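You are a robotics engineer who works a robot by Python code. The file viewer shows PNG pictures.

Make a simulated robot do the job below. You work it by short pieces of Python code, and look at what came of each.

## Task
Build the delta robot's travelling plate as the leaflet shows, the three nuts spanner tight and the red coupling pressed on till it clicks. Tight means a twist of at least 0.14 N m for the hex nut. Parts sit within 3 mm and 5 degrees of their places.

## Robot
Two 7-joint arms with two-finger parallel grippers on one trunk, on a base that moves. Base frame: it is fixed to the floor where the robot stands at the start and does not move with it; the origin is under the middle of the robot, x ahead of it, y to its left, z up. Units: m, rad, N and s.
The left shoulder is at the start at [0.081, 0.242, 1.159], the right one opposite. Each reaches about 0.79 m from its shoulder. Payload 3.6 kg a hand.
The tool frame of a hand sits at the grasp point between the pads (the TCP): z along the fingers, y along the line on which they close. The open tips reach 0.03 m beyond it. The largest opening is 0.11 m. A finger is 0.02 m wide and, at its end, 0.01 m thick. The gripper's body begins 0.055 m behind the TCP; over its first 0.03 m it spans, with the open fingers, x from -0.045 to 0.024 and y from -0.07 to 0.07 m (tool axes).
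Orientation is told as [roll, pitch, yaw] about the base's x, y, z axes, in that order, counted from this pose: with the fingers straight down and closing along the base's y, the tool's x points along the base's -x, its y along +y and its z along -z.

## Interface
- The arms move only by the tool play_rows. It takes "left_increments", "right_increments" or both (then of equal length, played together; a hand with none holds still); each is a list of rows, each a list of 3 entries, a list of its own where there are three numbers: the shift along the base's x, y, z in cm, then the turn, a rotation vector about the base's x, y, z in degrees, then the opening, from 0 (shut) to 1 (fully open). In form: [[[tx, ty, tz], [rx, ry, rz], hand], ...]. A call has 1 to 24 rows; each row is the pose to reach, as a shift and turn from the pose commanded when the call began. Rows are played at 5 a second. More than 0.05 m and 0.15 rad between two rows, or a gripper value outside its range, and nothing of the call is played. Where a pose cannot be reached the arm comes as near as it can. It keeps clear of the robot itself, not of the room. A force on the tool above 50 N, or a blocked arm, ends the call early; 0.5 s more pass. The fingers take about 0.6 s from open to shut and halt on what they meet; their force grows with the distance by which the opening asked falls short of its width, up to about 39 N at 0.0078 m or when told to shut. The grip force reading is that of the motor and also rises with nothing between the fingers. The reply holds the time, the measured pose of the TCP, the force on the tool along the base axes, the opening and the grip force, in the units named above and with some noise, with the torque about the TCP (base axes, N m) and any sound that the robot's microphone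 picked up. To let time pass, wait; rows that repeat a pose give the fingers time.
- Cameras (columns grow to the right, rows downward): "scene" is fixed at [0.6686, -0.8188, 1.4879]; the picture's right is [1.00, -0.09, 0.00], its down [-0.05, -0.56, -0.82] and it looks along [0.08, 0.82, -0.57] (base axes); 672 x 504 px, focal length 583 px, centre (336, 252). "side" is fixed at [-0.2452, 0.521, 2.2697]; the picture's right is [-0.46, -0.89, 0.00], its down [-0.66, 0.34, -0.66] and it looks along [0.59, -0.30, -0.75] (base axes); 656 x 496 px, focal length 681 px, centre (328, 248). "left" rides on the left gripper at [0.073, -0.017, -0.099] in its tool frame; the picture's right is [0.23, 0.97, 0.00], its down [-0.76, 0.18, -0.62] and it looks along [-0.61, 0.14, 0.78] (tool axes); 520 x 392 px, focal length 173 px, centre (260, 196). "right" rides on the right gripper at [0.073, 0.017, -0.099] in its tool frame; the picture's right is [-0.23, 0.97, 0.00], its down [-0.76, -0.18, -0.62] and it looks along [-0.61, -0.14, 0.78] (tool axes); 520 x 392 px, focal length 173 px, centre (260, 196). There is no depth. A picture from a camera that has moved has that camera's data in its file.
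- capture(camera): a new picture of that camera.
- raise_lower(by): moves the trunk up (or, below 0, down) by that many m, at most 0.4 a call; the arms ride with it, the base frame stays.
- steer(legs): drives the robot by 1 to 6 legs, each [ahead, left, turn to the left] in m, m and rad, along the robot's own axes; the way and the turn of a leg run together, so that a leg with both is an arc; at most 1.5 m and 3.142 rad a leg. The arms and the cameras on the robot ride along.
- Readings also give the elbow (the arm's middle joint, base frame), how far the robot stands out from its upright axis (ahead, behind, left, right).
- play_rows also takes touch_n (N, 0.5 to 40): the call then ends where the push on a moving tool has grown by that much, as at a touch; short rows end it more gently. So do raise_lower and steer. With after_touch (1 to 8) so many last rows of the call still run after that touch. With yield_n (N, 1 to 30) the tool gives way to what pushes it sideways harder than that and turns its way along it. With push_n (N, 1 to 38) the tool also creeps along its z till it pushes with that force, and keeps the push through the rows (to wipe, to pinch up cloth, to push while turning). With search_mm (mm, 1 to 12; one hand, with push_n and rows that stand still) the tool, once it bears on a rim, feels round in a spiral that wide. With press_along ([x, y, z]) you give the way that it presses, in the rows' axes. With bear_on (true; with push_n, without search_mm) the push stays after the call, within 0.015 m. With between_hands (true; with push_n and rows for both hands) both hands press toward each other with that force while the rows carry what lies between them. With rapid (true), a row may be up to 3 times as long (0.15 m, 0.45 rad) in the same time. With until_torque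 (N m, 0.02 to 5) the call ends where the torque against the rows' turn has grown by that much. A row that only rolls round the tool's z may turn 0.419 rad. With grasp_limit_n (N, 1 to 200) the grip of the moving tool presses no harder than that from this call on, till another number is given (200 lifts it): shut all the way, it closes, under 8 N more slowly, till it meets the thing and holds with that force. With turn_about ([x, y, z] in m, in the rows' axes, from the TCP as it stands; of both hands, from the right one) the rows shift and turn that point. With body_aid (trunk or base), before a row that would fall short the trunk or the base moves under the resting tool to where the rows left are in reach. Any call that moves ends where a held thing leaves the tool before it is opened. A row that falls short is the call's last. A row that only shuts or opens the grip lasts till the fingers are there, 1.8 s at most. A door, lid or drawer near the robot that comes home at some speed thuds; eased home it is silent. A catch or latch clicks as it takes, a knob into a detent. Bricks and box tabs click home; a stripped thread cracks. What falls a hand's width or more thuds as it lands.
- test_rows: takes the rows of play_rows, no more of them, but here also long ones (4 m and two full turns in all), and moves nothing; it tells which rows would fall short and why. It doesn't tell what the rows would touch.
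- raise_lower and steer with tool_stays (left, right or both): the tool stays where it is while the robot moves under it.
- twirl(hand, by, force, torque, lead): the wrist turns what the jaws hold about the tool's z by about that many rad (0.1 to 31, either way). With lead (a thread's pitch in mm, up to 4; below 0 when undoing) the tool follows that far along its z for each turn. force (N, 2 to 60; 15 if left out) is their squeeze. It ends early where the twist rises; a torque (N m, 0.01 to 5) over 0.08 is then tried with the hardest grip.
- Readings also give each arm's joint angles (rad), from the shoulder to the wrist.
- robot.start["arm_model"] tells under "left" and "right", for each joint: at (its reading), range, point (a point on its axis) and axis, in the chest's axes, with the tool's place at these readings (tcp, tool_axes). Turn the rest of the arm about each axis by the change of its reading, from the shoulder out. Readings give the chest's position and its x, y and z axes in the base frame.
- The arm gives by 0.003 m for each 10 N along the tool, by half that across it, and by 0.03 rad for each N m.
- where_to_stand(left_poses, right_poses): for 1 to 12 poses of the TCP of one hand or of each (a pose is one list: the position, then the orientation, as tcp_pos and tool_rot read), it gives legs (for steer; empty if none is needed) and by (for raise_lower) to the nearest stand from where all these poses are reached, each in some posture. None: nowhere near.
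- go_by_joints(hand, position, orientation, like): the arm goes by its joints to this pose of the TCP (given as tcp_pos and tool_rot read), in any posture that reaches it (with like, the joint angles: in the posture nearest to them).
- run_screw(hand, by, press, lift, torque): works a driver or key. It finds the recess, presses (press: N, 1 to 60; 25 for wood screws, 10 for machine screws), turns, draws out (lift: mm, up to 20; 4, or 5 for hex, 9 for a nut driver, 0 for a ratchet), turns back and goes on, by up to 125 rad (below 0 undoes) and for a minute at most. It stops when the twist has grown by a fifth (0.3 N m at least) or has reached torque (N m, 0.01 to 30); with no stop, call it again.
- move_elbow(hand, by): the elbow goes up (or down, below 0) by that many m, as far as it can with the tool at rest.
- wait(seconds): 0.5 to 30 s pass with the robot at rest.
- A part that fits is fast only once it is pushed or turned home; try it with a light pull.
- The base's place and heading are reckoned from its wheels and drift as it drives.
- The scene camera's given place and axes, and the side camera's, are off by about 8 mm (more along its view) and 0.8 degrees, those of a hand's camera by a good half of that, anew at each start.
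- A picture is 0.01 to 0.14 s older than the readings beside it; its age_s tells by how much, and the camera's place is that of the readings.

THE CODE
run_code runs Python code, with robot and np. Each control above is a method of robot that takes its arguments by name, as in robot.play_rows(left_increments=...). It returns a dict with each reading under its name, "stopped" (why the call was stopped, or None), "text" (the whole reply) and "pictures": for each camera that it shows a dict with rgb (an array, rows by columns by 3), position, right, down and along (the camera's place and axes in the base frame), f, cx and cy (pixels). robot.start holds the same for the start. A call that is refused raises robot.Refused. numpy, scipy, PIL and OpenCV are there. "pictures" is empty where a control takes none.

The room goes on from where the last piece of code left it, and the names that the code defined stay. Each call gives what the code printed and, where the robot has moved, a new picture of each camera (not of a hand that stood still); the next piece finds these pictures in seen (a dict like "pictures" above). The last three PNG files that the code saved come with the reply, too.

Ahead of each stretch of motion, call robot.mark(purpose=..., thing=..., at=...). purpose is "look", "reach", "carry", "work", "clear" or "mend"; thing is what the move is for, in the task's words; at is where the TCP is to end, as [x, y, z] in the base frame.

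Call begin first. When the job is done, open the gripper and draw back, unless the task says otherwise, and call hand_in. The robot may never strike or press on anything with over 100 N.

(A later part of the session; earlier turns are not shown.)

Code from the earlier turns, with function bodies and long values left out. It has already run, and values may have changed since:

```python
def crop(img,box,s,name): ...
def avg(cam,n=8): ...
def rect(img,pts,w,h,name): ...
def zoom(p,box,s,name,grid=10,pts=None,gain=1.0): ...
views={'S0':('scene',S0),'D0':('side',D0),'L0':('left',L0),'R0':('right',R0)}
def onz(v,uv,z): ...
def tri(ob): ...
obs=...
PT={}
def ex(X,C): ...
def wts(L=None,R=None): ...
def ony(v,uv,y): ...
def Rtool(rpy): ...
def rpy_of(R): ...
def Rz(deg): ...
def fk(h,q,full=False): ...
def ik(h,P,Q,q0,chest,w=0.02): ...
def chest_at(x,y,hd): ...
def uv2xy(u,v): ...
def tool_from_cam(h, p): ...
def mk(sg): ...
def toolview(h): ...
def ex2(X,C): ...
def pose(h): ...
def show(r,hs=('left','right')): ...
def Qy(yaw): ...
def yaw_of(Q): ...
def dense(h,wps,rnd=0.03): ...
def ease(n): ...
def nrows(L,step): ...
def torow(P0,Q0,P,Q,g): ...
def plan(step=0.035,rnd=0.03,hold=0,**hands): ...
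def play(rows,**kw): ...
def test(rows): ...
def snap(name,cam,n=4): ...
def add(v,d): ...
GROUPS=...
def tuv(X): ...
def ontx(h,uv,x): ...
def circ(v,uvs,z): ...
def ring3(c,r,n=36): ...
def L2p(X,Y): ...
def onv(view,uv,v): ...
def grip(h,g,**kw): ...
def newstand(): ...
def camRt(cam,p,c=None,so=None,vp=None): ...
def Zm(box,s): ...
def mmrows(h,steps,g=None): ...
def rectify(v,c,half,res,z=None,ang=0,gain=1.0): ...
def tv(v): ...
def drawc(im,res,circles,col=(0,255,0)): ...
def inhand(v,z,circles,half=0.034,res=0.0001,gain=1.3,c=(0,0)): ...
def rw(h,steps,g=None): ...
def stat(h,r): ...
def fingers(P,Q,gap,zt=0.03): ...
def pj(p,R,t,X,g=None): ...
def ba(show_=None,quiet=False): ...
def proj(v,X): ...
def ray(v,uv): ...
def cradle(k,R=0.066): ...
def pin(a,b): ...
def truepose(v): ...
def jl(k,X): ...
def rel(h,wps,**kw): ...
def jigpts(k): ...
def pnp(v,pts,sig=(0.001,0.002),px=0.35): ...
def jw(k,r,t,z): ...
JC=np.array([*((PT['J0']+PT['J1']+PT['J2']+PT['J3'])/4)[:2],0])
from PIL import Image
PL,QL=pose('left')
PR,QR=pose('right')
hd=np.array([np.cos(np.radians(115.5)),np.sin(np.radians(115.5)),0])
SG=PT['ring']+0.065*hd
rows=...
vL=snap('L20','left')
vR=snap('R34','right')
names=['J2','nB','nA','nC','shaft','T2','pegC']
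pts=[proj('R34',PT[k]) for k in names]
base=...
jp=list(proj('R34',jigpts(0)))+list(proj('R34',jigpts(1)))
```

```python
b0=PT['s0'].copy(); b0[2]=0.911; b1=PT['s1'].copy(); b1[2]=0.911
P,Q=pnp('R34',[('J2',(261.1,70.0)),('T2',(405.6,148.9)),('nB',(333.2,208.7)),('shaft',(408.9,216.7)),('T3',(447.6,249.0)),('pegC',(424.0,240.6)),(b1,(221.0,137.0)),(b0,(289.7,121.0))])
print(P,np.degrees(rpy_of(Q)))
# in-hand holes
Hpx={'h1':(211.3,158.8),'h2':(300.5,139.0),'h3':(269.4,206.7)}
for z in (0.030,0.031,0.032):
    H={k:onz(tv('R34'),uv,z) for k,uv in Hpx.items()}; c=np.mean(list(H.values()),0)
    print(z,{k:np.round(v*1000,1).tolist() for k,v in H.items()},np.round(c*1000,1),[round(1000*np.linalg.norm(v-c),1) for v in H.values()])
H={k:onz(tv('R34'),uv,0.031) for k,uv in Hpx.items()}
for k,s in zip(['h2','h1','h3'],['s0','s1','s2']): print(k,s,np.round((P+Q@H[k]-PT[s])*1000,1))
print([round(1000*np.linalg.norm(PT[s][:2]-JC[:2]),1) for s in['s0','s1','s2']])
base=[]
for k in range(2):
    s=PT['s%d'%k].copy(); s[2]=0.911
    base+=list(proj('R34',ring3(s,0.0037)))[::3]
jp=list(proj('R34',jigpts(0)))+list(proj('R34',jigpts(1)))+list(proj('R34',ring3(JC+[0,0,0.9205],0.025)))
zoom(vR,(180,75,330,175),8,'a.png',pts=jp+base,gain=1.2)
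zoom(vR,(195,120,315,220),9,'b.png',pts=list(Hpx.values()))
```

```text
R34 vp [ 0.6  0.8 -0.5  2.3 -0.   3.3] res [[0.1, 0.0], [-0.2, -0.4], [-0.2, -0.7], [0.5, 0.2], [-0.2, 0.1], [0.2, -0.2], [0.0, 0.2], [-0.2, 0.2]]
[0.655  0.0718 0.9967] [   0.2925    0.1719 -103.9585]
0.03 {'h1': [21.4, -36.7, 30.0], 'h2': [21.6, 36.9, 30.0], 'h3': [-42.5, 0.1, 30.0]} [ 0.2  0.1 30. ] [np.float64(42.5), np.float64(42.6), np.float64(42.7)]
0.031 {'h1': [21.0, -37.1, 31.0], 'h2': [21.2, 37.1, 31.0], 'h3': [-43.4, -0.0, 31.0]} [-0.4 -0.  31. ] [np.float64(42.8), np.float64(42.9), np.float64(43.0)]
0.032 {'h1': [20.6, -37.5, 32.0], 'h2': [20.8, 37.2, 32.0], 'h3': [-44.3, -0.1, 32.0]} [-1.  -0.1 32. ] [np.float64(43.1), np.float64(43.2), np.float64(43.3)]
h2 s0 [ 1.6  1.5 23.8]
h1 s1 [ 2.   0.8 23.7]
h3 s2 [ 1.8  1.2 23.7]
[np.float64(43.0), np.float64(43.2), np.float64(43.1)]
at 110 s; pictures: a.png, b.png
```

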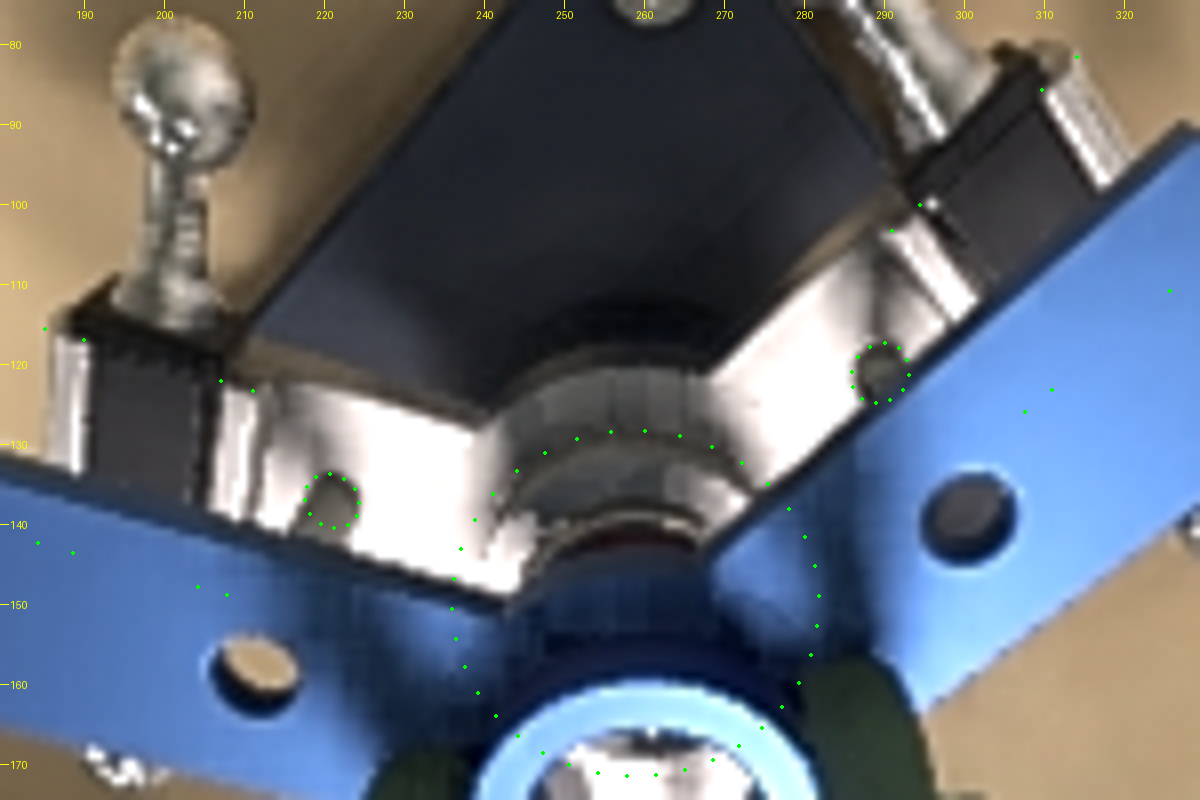

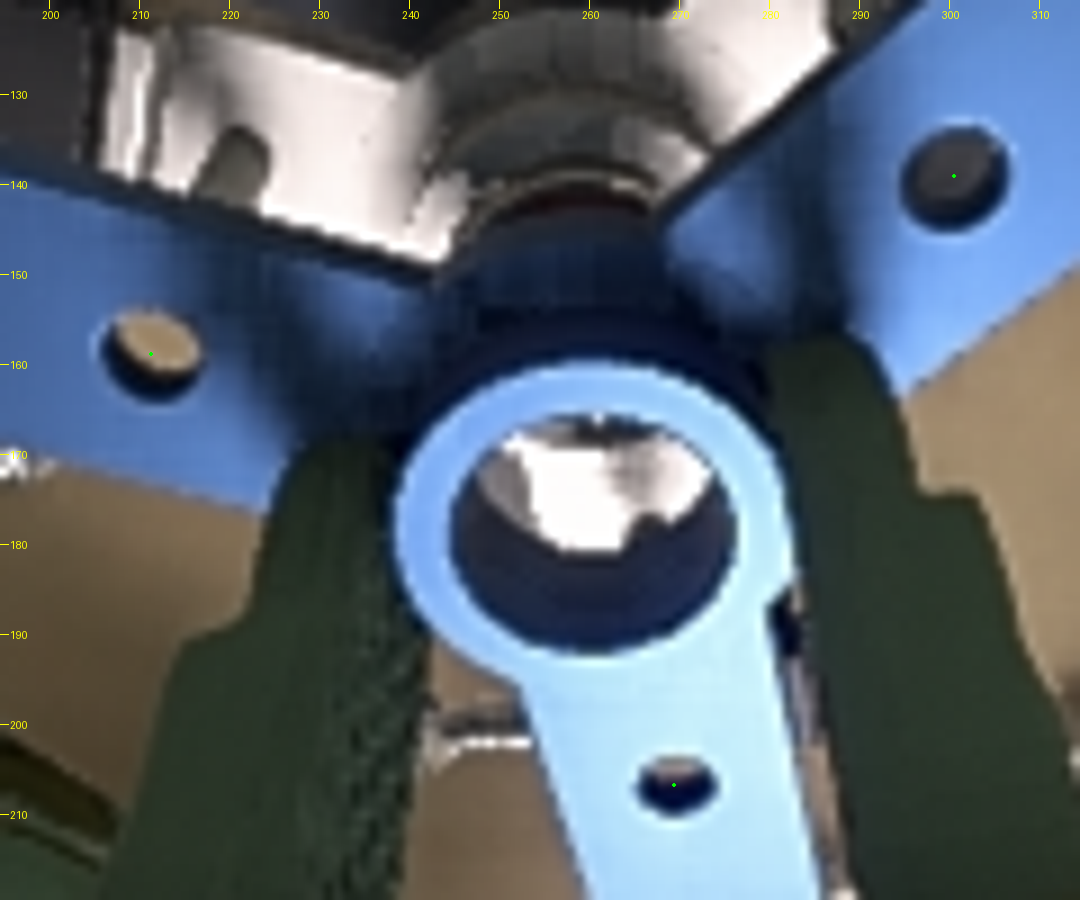

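```python
robot.mark(purpose='carry',thing='blue plate',at=[JC[0],JC[1],0.983])
r=play(rw('right',[(-0.6,-0.4,-5),(-1.3,-0.8,-11),(-1.6,-1.0,-13.5)]))
vR=snap('R35','right'); print(pose('right'))
views['R35'][1]['vp']=views['R34'][1]['vp'].copy()
names=['J2','nB','shaft','T2','T3','pegC']
pts=[proj('R35',PT[k]) for k in names]; print(dict(zip(names,np.round(pts,1).tolist())))
base=[]
for k in range(3):
    s=PT['s%d'%k].copy(); base+=list(proj('R35',ring3(s,0.0037)))[::3]; s[2]=0.911
    base+=list(proj('R35',ring3(s,0.0037)))[::3]
zoom(vR,(180,45,330,170),8,'a.png',pts=pts+base,gain=1.2)
zoom(vR,(310,135,470,270),7,'b.png',pts=pts)
```

```text
t 110.7 stopped None
  right [0.6529, 0.0684, 0.9824] [   0.2    0.1 -103.9] F [-0.6, 0.4, -2.5] T [0.02, -0.02, -0.02] gap 0.0355 27.0 q [ 1.82  0.02 -1.6   1.72 -2.09  1.86  0.1 ]
  | right joints allow a turn about the tool's z of: [3.316, -3.142]
(array([0.6533, 0.0703, 0.9825]), array([[ 0.2441,  0.9697,  0.0062],
       [ 0.9698, -0.2441, -0.0008],
       [ 0.0007,  0.0062, -1.    ]]))
{'J2': [261.7, 69.9], 'nB': [336.1, 213.4], 'shaft': [417.6, 224.5], 'T2': [413.0, 152.4], 'T3': [453.2, 254.5], 'pegC': [429.9, 246.1]}
at 111 s; pictures: scene, right, side, a.png, b.png
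```

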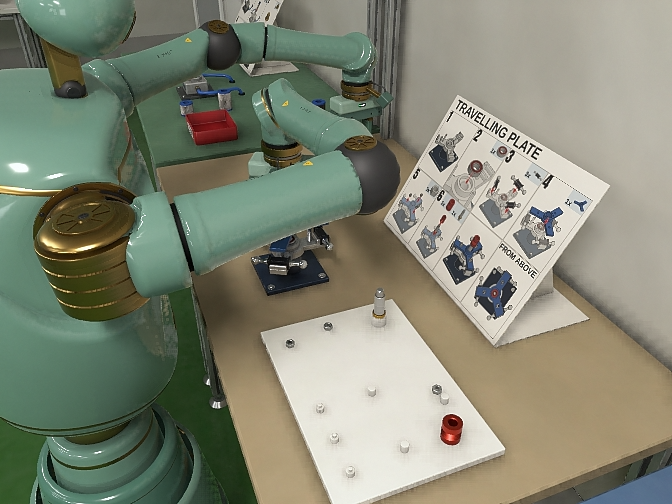

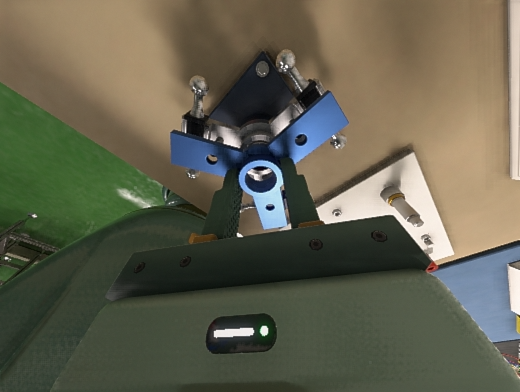

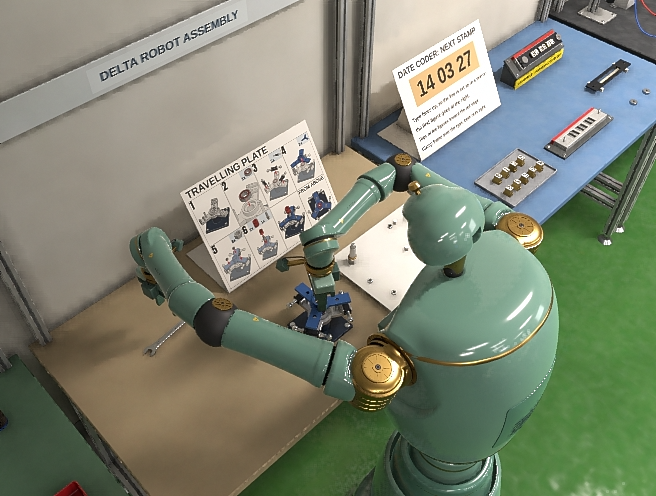

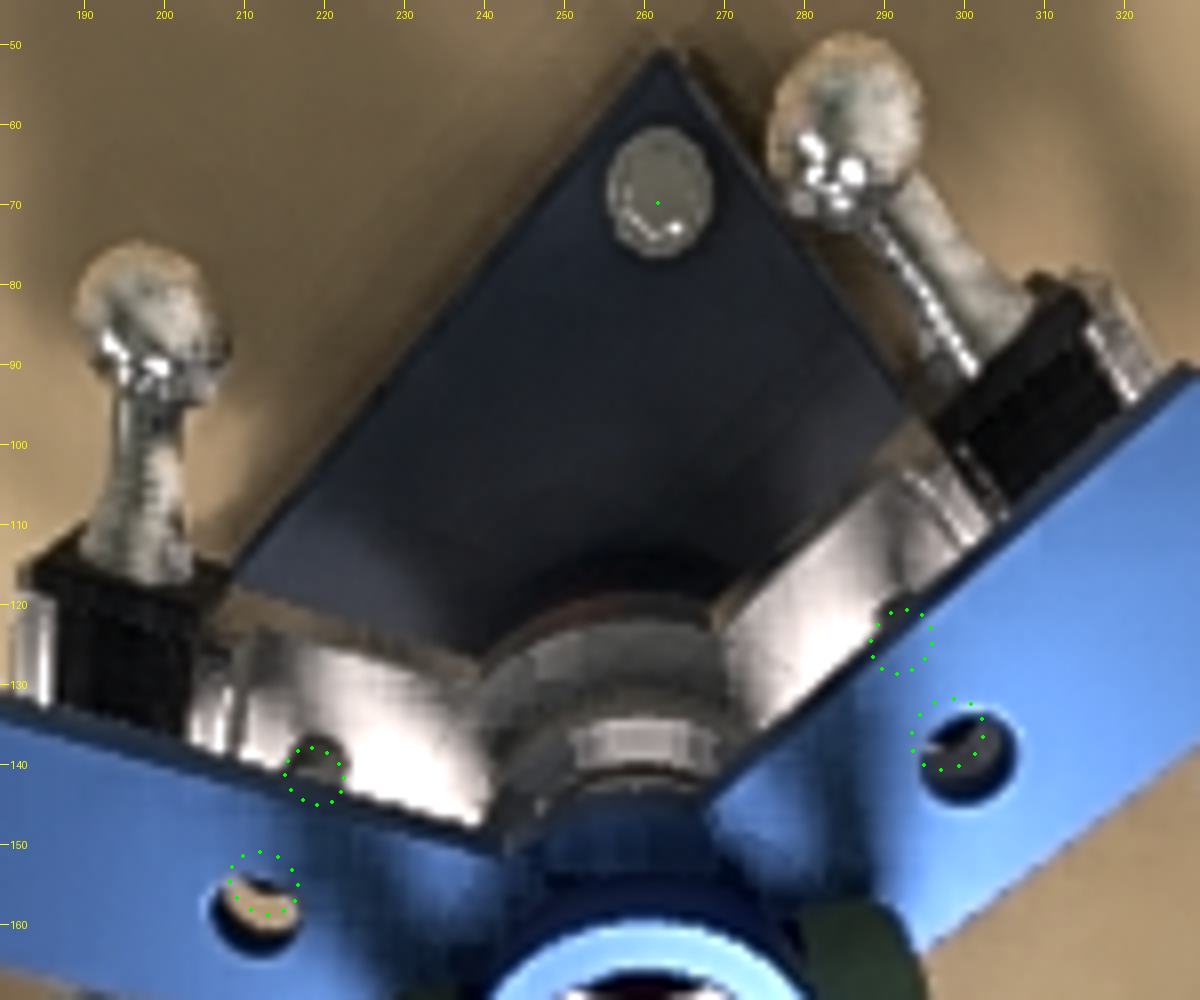

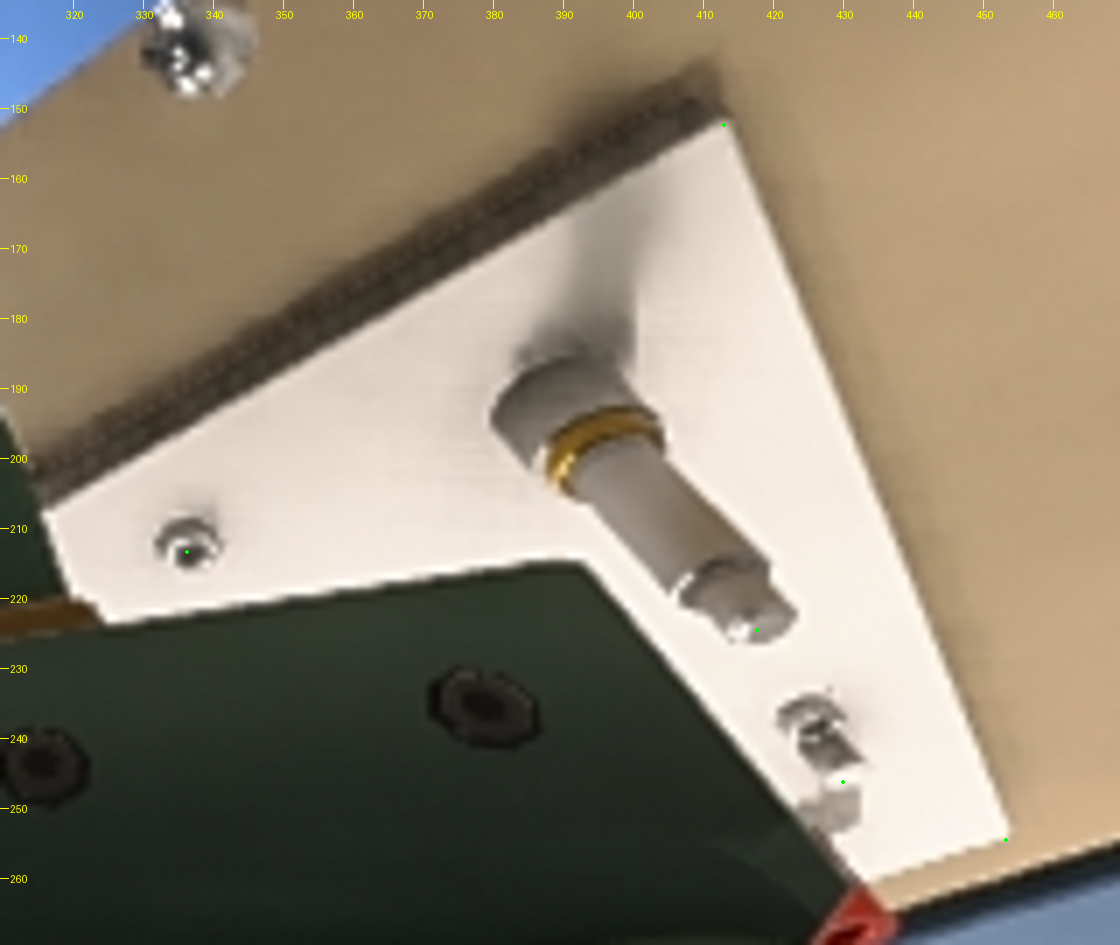

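```python
P,Q=pnp('R35',[('J2',(261.9,68.5)),('T2',(413.3,151.5)),('nB',(336.4,212.9)),('shaft',(418.3,223.0)),('T3',(453.9,253.5)),('pegC',(430.1,245.1)),(b1,(219.1,139.9)),(b0,(292.3,123.2))])
print(P,np.degrees(rpy_of(Q)))
for k,s in zip(['h2','h1','h3'],['s0','s1','s2']): print(k,s,np.round((P+Q@H[k]-PT[s])*1000,1))
base=[]
for k in range(3):
    s=PT['s%d'%k].copy(); base+=list(proj('R35',ring3(s,0.0037)))[::3]
zoom(vR,(195,120,315,220),9,'a.png',pts=base,gain=1.4)
```

```text
R35 vp [ 0.  -0.   0.2  1.5 -0.1  1.5] res [[-0.1, -0.1], [0.1, -0.4], [0.1, -0.5], [-0.2, 0.2], [-0.2, 0.1], [0.3, 0.1], [-0.1, 0.4], [0.2, 0.0]]
[0.6534 0.0704 0.9826] [   0.3421    0.129  -104.0424]
h2 s0 [ 0.  -0.   9.8]
h1 s1 [ 0.5 -0.6  9.6]
h3 s2 [ 0.2 -0.2  9.6]
at 111 s; pictures: a.png
```

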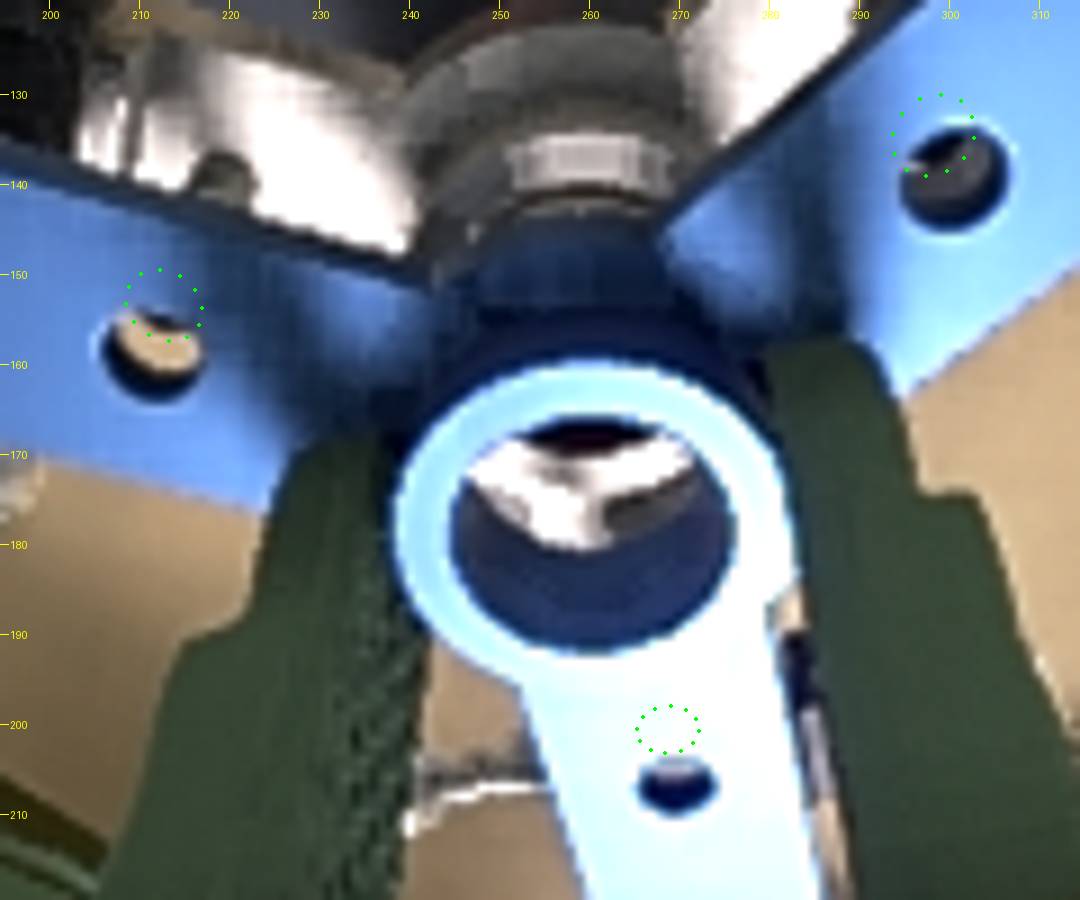

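```python
robot.mark(purpose='carry',thing='blue plate',at=[JC[0],JC[1],0.962])
r=play(rw('right',[(0,0.1,-z) for z in (2.5,5,7.5,11,14.5,17,19,21,23,25)]),touch_n=4)
vR=snap('R36','right'); print(pose('right'))
zoom(vR,(160,70,360,240),6,'a.png',gain=1.2)
vS=snap('S7','scene'); zoom(vS,(235,205,345,300),10,'b.png',gain=1.2)
```

```text
t 113.3 stopped stopped in row 10 (right hand): the force on the tool changed by as much as was asked; the commanded pose now lies on the row's line, as far along as the tool got
  right [0.6524, 0.0696, 0.961] [   0.2    0.1 -103.9] F [0.1, 0.4, -1.2] T [-0.04, 0.04, -0.02] gap 0.0355 27.7 q [ 1.78  0.02 -1.63  1.72 -2.11  1.82  0.12]
  | right joints allow a turn about the tool's z of: [3.316, -3.142]
  | stopped in row 10 (right hand): the force on the tool changed by as much as was asked; the commanded pose now lies on the row's line, as far along as the tool got
(array([0.6523, 0.0697, 0.9621]), array([[ 0.2434,  0.9699,  0.0042],
       [ 0.9699, -0.2434, -0.0004],
       [ 0.0007,  0.0041, -1.    ]]))
at 113 s; pictures: scene, right, side, a.png, b.png
```

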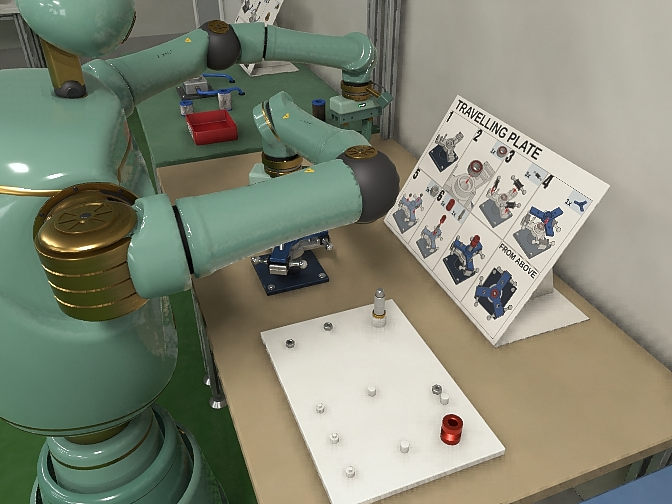

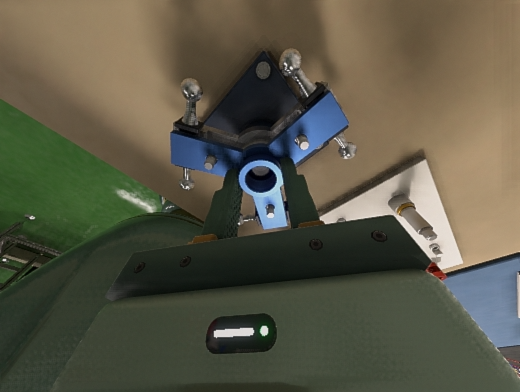

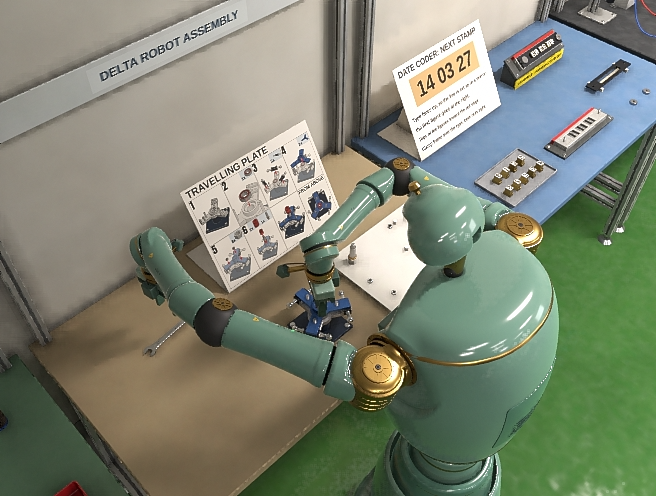

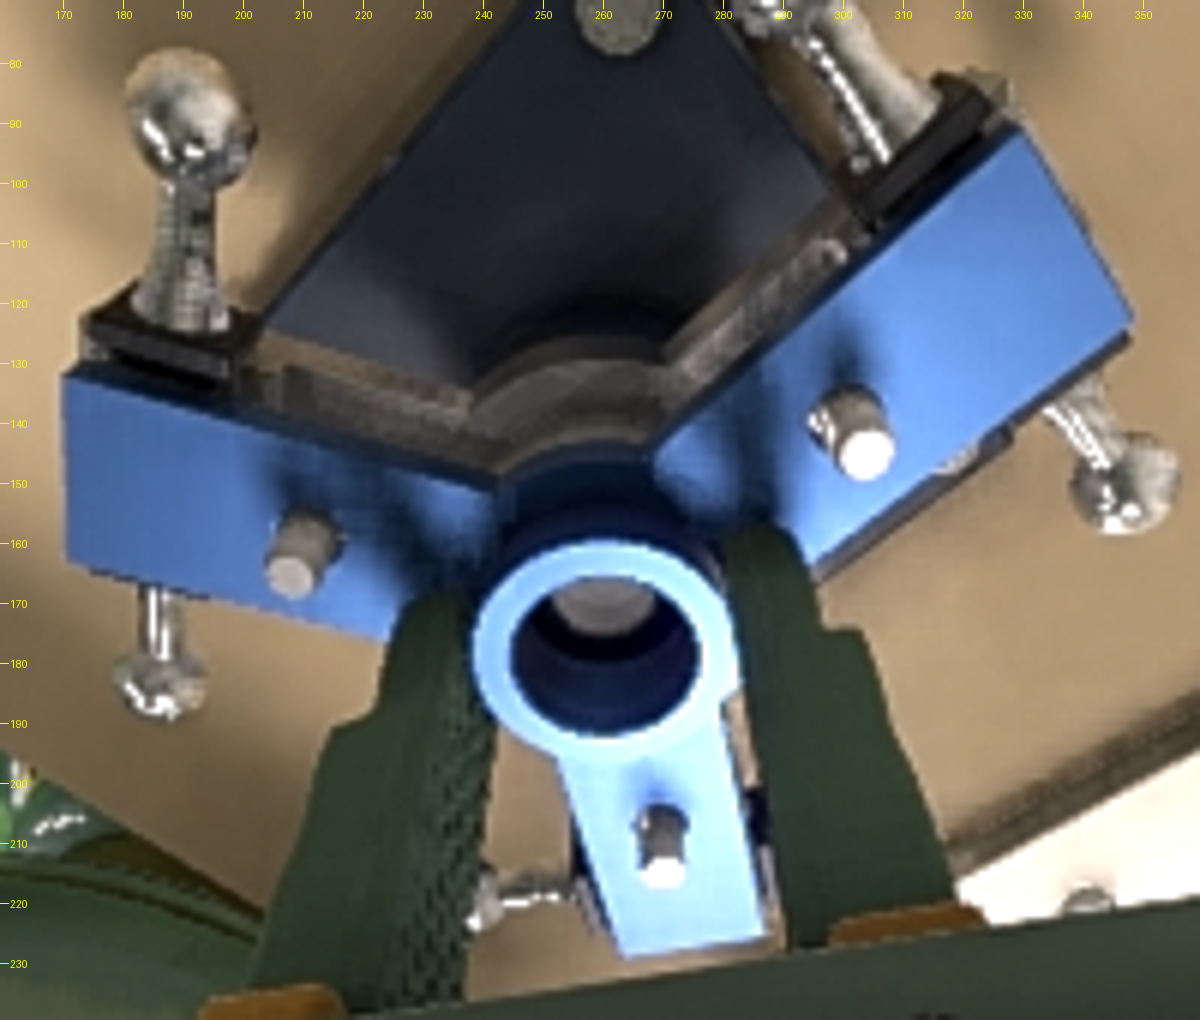

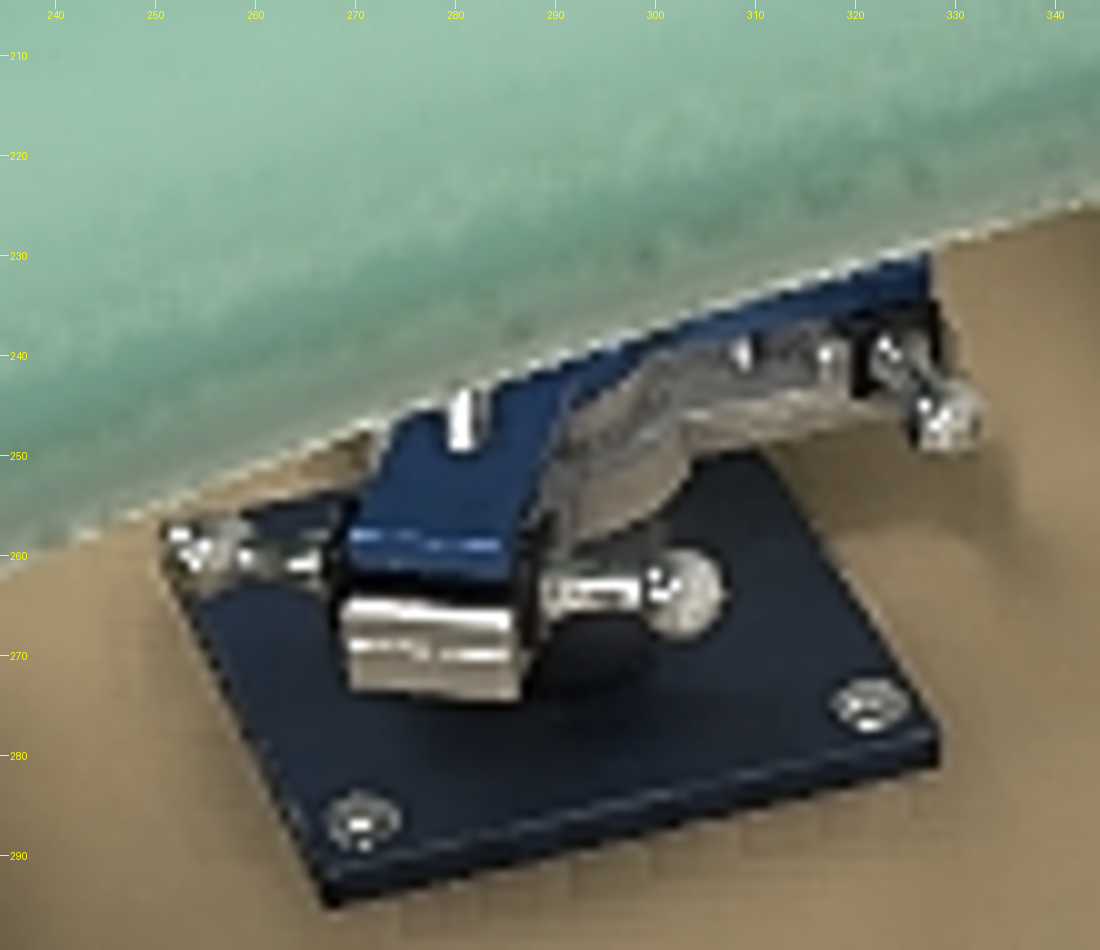

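```python
P,Q=pnp('R36',[('J2',(262.5,69.8)),('s0',(303.6,144.6)),('s1',(207.8,165.2)),('s2',(270.0,214.3))]); print(P)
ims=[]
def vis(v,X):
    uv=proj(v,X); R,t=camRt(*views[v]); d=np.linalg.norm(X-t)
    return uv,d
for n in ['nA','nB','nC']:
    c=[]
    for v,(cam,p) in views.items():
        if cam in('left','right'):
            uv,d=vis(v,PT[n]); R,t=camRt(cam,p)
            if 10<uv[0]<510 and 10<uv[1]<225 and (R.T@(PT[n]-t))[2]>0: c.append((d,v,np.round(uv).tolist(),round(float(np.degrees(np.arccos((t-PT[n])[2]/d))))))
    print(n,sorted(c)[:8])
```

```text
R36 vp [ 0.9  0.9  0.   0.9 -0.8 -0.1] res [[-0.0, -0.1], [0.1, 0.1], [-0.0, -0.1], [0.0, -0.0]]
[0.6532 0.0707 0.962 ]
nA [(np.float64(0.1578868214245402), 'R33', [128.0, 56.0], 31), (np.float64(0.15790566105646267), 'R31', [128.0, 56.0], 31), (np.float64(0.15794050922929043), 'R32', [128.0, 55.0], 31), (np.float64(0.20390869964175762), 'R30', [161.0, 58.0], 24), (np.float64(0.29489660939495155), 'R28', [310.0, 224.0], 50), (np.float64(0.30583033721143943), 'R27', [307.0, 216.0], 47), (np.float64(0.30776619469878963), 'R21', [98.0, 179.0], 52), (np.float64(0.3082270774550705), 'R10', [97.0, 180.0], 53)]
nB [(np.float64(0.2505911483376788), 'L17', [30.0, 19.0], 43), (np.float64(0.2505911483376788), 'L18', [30.0, 19.0], 43), (np.float64(0.2523128892184389), 'L19', [32.0, 16.0], 43), (np.float64(0.2578385251206715), 'L16', [42.0, 19.0], 42), (np.float64(0.2644371955369154), 'R29', [351.0, 200.0], 47), (np.float64(0.2710962776669785), 'R28', [347.0, 196.0], 46), (np.float64(0.27135048613114493), 'R6', [411.0, 16.0], 32), (np.float64(0.2776327461929243), 'L15', [72.0, 33.0], 39)]
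nC [(np.float64(0.22014951531127455), 'R4', [389.0, 209.0], 54), (np.float64(0.22081661019143306), 'R33', [383.0, 202.0], 52), (np.float64(0.22084877076194528), 'R3', [389.0, 208.0], 54), (np.float64(0.22106124233094374), 'R31', [383.0, 202.0], 52), (np.float64(0.2211278501033489), 'R32', [383.0, 202.0], 52), (np.float64(0.25370776579174165), 'R30', [360.0, 176.0], 43), (np.float64(0.25403404087864007), 'R2', [366.0, 179.0], 44), (np.float64(0.2715298490173423), 'R7', [182.0, 146.0], 32)]
at 113 s; pictures: none, as the robot has not moved
```

```python
def hexpts(c,ang,af=0.013):
    R=af/np.sqrt(3); return np.array([np.array(c)+R*np.array([np.cos(np.radians(ang+30+60*i)),np.sin(np.radians(ang+30+60*i)),0]) for i in range(6)])
rowsI=[]
for n,vs in [('nA',['R33','R31','R30','R6']),('nB',['L18','L19','R6','R7']),('nC',['R33','R30','R2','R7'])]:
    c=PT[n].copy(); c[2]=0.867
    rowsI.append(np.hstack([rectify(v,c,0.015,0.0001,gain=1.1) for v in vs]))
Image.fromarray(np.vstack(rowsI)).save('a.png')
```

```text
at 113 s; pictures: a.png
```

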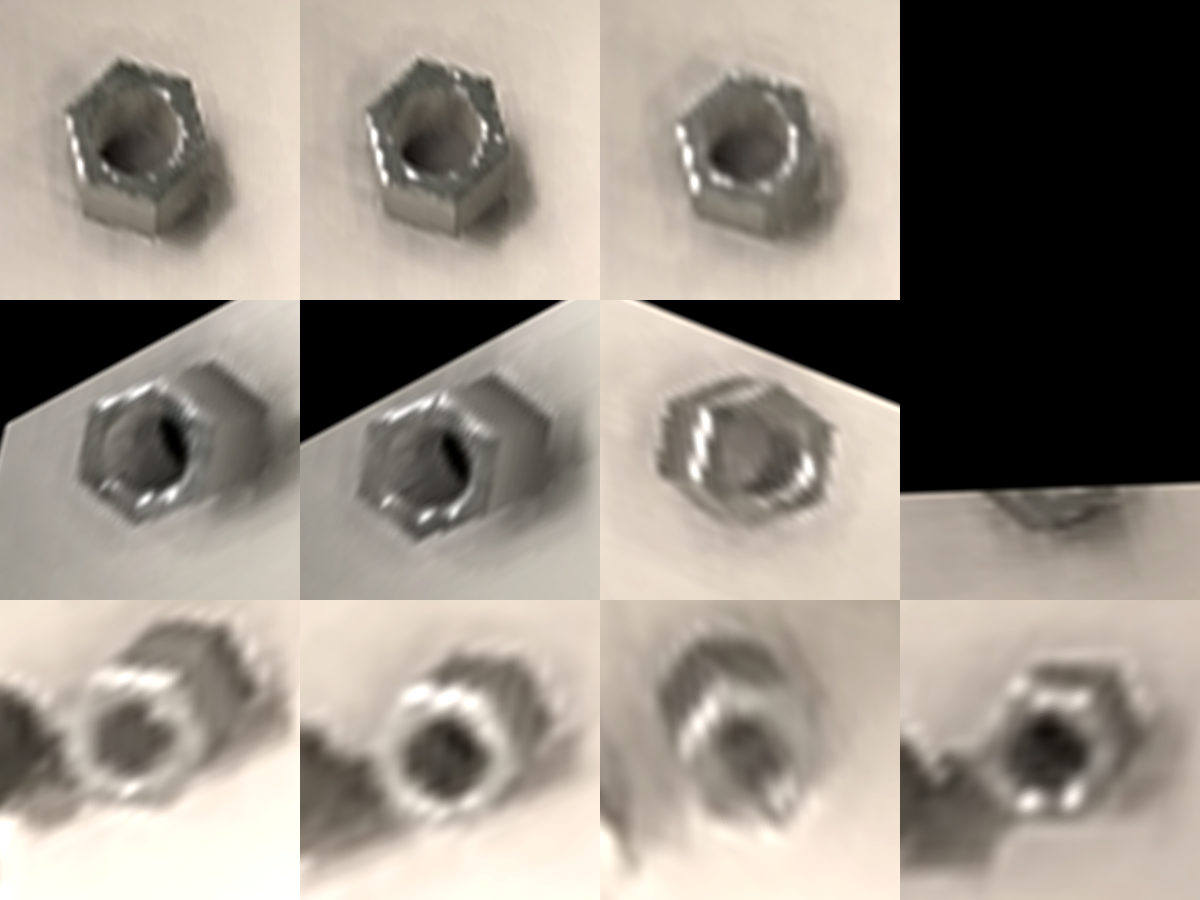

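```python
robot.mark(purpose='clear',thing='blue plate',at=[0.653,0.070,1.0])
r=grip('right',0.43)
PR,QR=pose('right'); nB=PT['nB']
rows=plan(right=[(PR+[0,0,0.04],-104,0.43),([0.685,-0.04,0.995],-86,0.33),([nB[0],nB[1],0.945],-72,0.27),([nB[0],nB[1],0.912],-72,0.27)],step=0.035,rnd=0.02)
t=test(rows)
if 'every row' in t:
    robot.mark(purpose='reach',thing='nut',at=[nB[0],nB[1],0.912])
    r=play(rows)
    vR=snap('R37','right'); print(pose('right'))
    c=nB.copy(); c[2]=0.8672
    Image.fromarray(drawc(rectify('R37',c,0.02,0.00005,gain=1.1),0.00005,[(0,0,0.004)])).save('a.png')
    zoom(vR,(200,110,320,220),8,'b.png')
```

```text
t 114.0 stopped None
  right [0.6523, 0.0694, 0.9613] [   0.2    0.1 -103.9] F [-0.1, 0.6, 0.6] T [0.04, -0.03, 0.01] gap 0.0476 0.0 q [ 1.78  0.02 -1.63  1.72 -2.11  1.82  0.12]
  | right joints allow a turn about the tool's z of: [3.316, -3.142]
11 rows: every row is in reach
t 117.0 stopped None
  right [0.7142, -0.1135, 0.9116] [ -0.3   0.2 -71.7] F [0.4, 0.8, 0.1] T [0.01, 0.01, -0.02] gap 0.03 0.0 q [ 1.78  0.63 -1.82  2.16 -2.15  1.63 -0.52]
  | right joints allow a turn about the tool's z of: [4.014, -2.618]
(array([ 0.7129, -0.1114,  0.9117]), array([[-0.3112,  0.9503, -0.0057],
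       [ 0.9503,  0.3112,  0.0011],
       [ 0.0029, -0.0051, -1.    ]]))
at 117 s; pictures: scene, right, side, a.png, b.png
```

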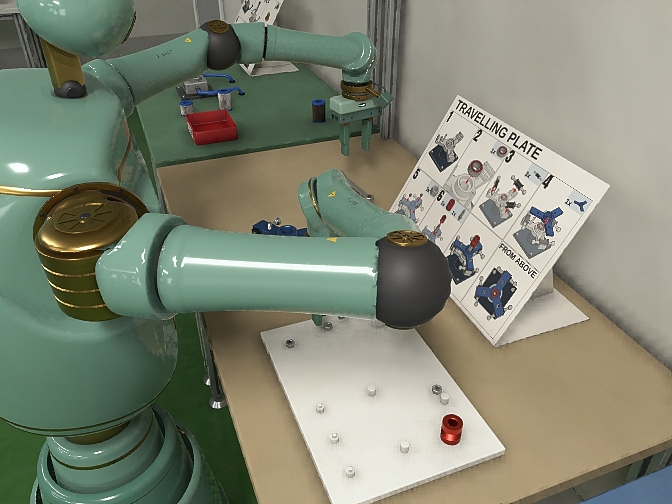

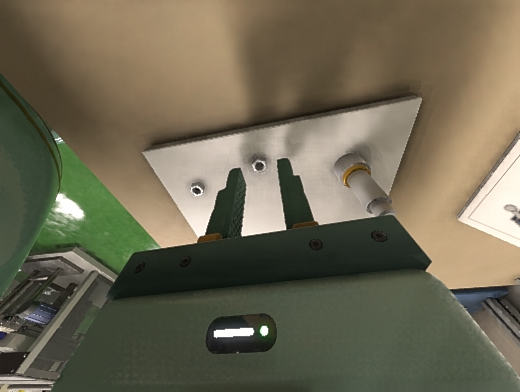

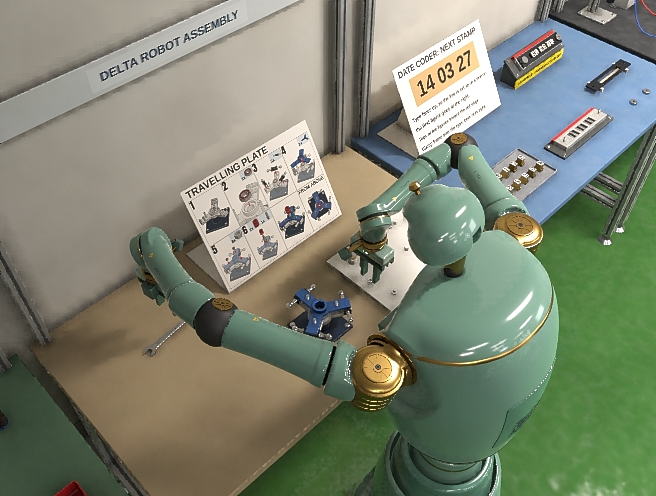

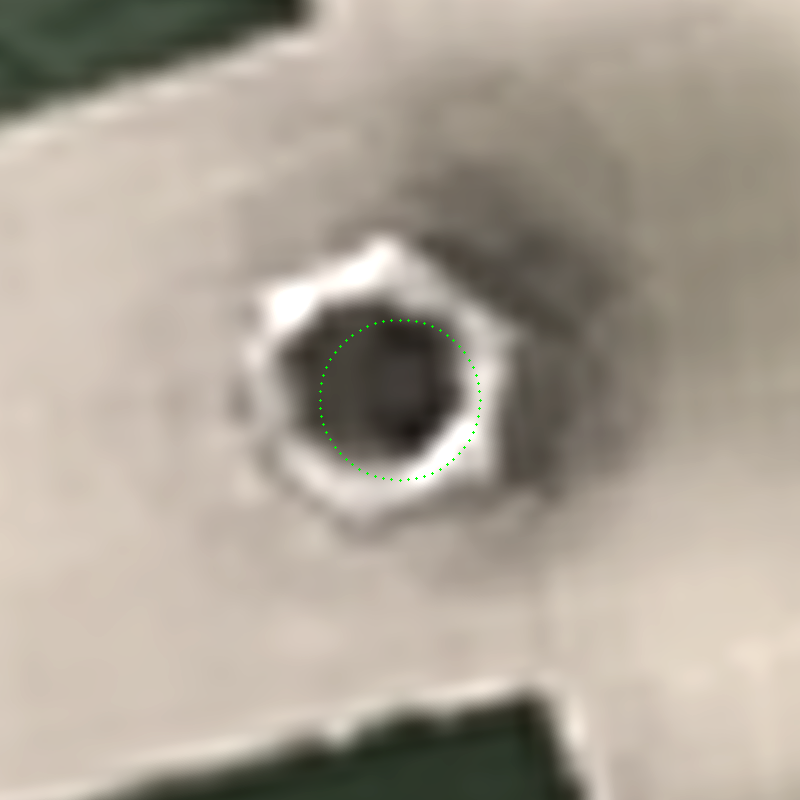

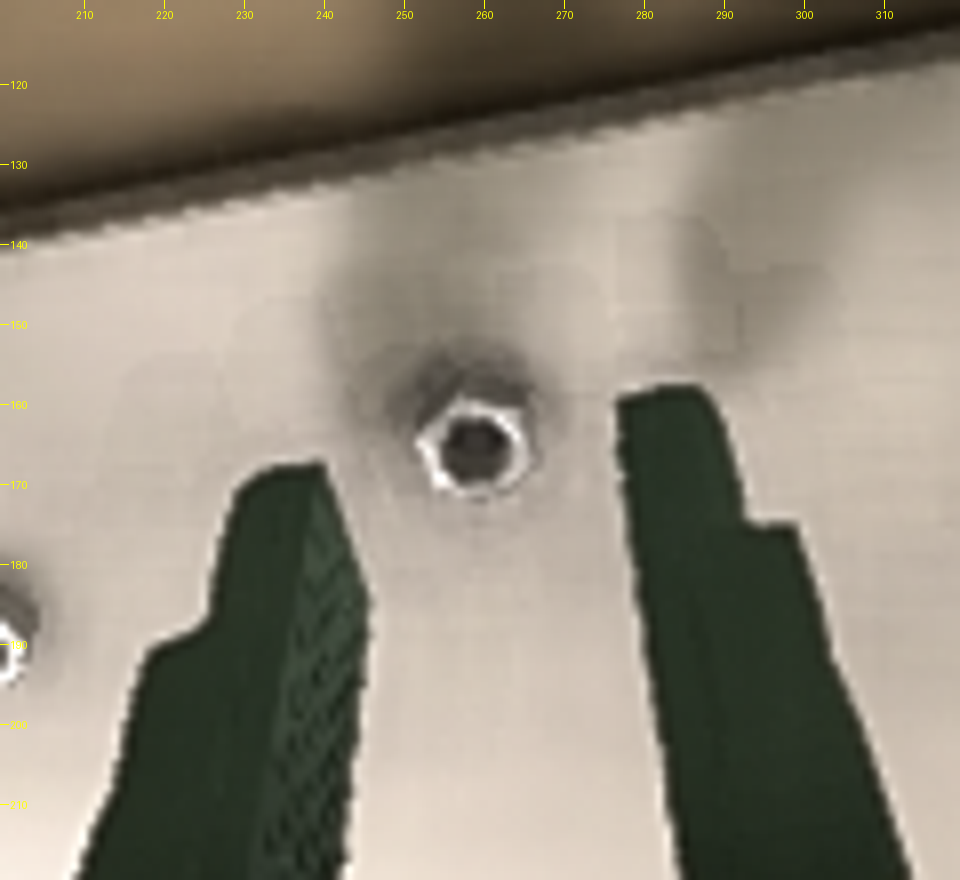

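```python
def crops(v,items,half=12,s=14,name='a.png',gain=1.0,cols=3):
    p=views[v][1]; ims=[]; out={}
    for k in items:
        X=PT[k] if isinstance(k,str) else k
        uv=proj(v,X); b=(int(round(uv[0]))-half,int(round(uv[1]))-half,int(round(uv[0]))+half,int(round(uv[1]))+half)
        im=zoom(p,b,s,'tmp.jpg',grid=5,pts=[uv],gain=gain); ims.append(np.array(im)); print(k if isinstance(k,str) else np.round(X,4),np.round(uv,1))
    while len(ims)%cols: ims.append(np.zeros_like(ims[0]))
    Image.fromarray(np.vstack([np.hstack(ims[i:i+cols]) for i in range(0,len(ims),cols)])).save(name)
tA=PT['nA'].copy(); tA[2]=0.8672; tB=PT['nB'].copy(); tB[2]=0.8672
crops('R37',['T1','T2','shaft',tA,tB])
```

```text
T1 [142.6 151.1]
T2 [422.1  96.8]
shaft [385.6 213.9]
[ 0.6493 -0.147   0.8672] [197.  189.1]
[ 0.7127 -0.1122  0.8672] [260.  164.8]
at 117 s; pictures: a.png
```

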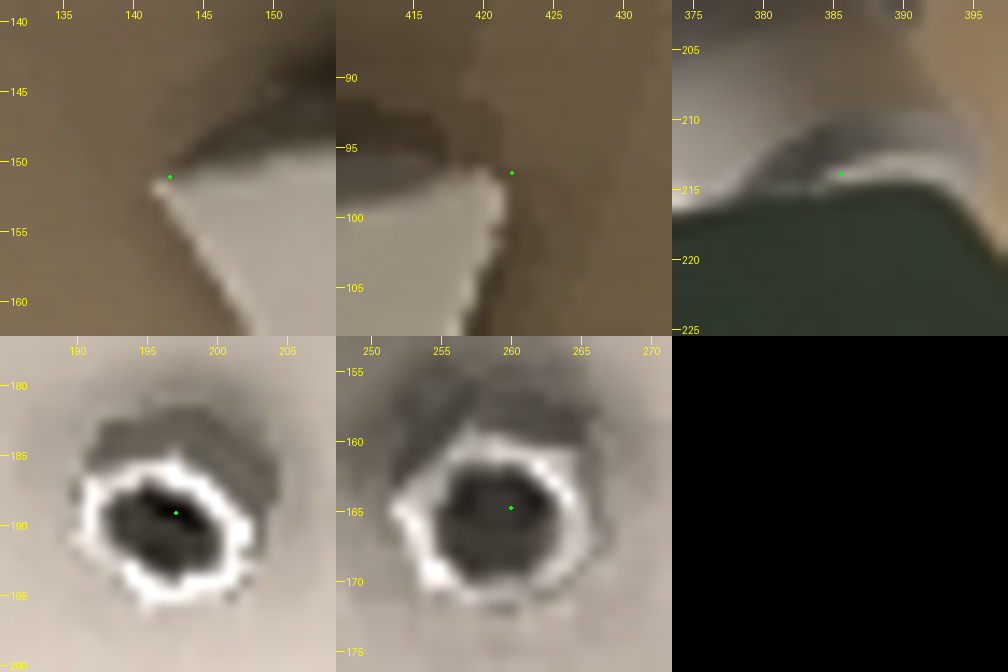

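```python
def rp(v,n,px,half=0.015,res=0.0001,z=0.867):
    c=PT[n].copy(); c[2]=z
    return tuple(proj(v,c+[px[1]*res-half,px[0]*res-half,0]))
add('R37',{'T1':(141.0,151.4),'T2':(421.8,96.4),'tA':(196.2,190.4),'tB':(258.9,165.6)})
add('R31',{'tA':rp('R31','nA',(137.5,128.7))})
add('R30',{'tA':rp('R30','nA',(143,134))})
add('R34',{'J2':(261.1,70.0),'T2':(405.6,148.9),'tB':(333.3,208.8),'shaft':(408.9,216.7),'T3':(447.6,249.0),'pegC':(424.0,240.6)})
add('R35',{'J2':(261.9,68.5),'T2':(413.3,151.5),'tB':(336.4,213.1),'shaft':(418.3,223.0),'T3':(453.9,253.5),'pegC':(430.1,245.1)})
add('R36',{'J2':(262.5,69.8),'s0':(303.6,144.6),'s1':(207.8,165.2),'s2':(270.0,214.3)})
GROUPS.append(['tA','tB'])
PT['tA']=tA.copy(); PT['tB']=tB.copy()
import time; t0=time.time()
ba(['tA','tB','T1','T2','s0','s1','s2','shaft'],quiet=True); print(time.time()-t0)
P,Q=truepose('R37'); print(P,np.degrees(rpy_of(Q)),'nut - hand',(PT['tB']-P)*1000)
```

```text
cost 144.3 760 326 7 G [ 0.0093  0.0008  0.0291  0.     -0.    ] [0.0001 0.0002 0.0009 0.     0.    ]
scene [ -6.0356  -3.8891 -20.9878] [ 0.5326 -0.4478 -0.2037] sd [2.  1.5 1.5]
side [  1.7004  -0.7821 -13.4105] [0.1895 0.1587 0.267 ] sd [3.2 3.2 1.9]
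left [-1.725   1.5016 -6.463 ] [ 0.0694 -0.5535  0.2278] sd [0.3 0.6 0.7]
right [-0.2558 -2.3369 -4.316 ] [-0.4194 -0.1762  0.0142] sd [0.2 0.6 0.7]
T1 [ 0.6011 -0.1116  0.8608] [0.4 0.5 0.8] {'D0': [-0.8, -0.0], 'R0': [0.2, 0.1], 'L0': [-1.3, 0.1], 'R27': [-0.3, 0.1], 'R37': [0.1, 0.1]}
T2 [ 0.8311 -0.0459  0.8612] [0.4 0.4 0.8] {'R7': [-0.4, -0.4], 'R27': [-0.1, -0.4], 'R37': [0.1, 0.3], 'R34': [-0.3, -0.3], 'R35': [0.1, -0.3]}
shaft [ 0.7973 -0.1076  0.929 ] [0.3 0.4 0.8] {'R1': [0.4, 0.8], 'R7': [0.2, 0.1], 'R27': [-1.0, 0.1], 'R34': [0.4, 0.0], 'R35': [-0.3, 0.1]}
s0 [0.6944 0.0819 0.942 ] [0.3 0.3 0.9] {'R15': [0.2, -0.8], 'R27': [-0.1, 0.1], 'L15': [-0.2, 0.6], 'R36': [0.0, 0.1]}
s1 [0.622  0.1003 0.9418] [0.3 0.3 0.9] {'L9': [-0.5, -0.1], 'R23': [-0.0, 0.0], 'R27': [-0.1, -0.1], 'L15': [-0.2, -0.2], 'R36': [-0.0, -0.1]}
s2 [0.6426 0.0284 0.9418] [0.3 0.4 0.9] {'R8': [-0.1, -0.1], 'R15': [-0.3, 0.2], 'R27': [0.2, -0.1], 'L15': [0.3, -0.0], 'R36': [0.0, -0.0]}
tA [ 0.6484 -0.148   0.8673] [0.5 0.4 1. ] {'R37': [-0.3, -0.2], 'R31': [-0.1, 0.1], 'R30': [0.4, -0.1]}
tB [ 0.7119 -0.1128  0.8671] [0.4 0.6 1. ] {'R37': [-0.0, -0.2], 'R34': [-0.1, 0.2], 'R35': [0.3, 0.4]}
17.101073503494263
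[ 0.7131 -0.1116  0.9111] [ -0.2207   0.16   -71.9747] nut - hand [ -1.1746  -1.1062 -44.0657]
at 117 s; pictures: none, as the robot has not moved
```

```python
robot.mark(purpose='reach',thing='nut',at=[0.7119,-0.1128,0.8925])
r=play(rw('right',[(-0.4,-0.4,-6,0,0,1.5),(-0.8,-0.8,-13,0,0,3),(-1.0,-0.9,-17,0,0,3.8),(-1.0,-0.9,-18.3,0,0,4)],0.22))
vR=snap('R38','right'); print(pose('right'))
Image.fromarray(inhand('R38',0.0255,[(0,0,0.0045)],half=0.02,res=0.00005,gain=1.1)).save('a.png')
crops('R38',['T1','T2','tA','tB'],name='b.png',cols=2)
```

```text
t 118.3 stopped None
  right [0.7114, -0.113, 0.8937] [  0.1   0.1 -67.9] F [-0.3, 0.1, 0.4] T [-0.02, 0.07, 0.01] gap 0.0238 0.0 q [ 1.76  0.62 -1.86  2.15 -2.18  1.59 -0.57]
  | right joints allow a turn about the tool's z of: [4.014, -2.618]
(array([ 0.7127, -0.1134,  0.8943]), array([[-0.3748,  0.9271,  0.0012],
       [ 0.9271,  0.3748, -0.0009],
       [-0.0012,  0.0008, -1.    ]]))
T1 [126.4 149.7]
T2 [438.3 111.8]
tA [187.5 195.6]
tB [259.2 173. ]
at 118 s; pictures: scene, right, side, a.png, b.png
```

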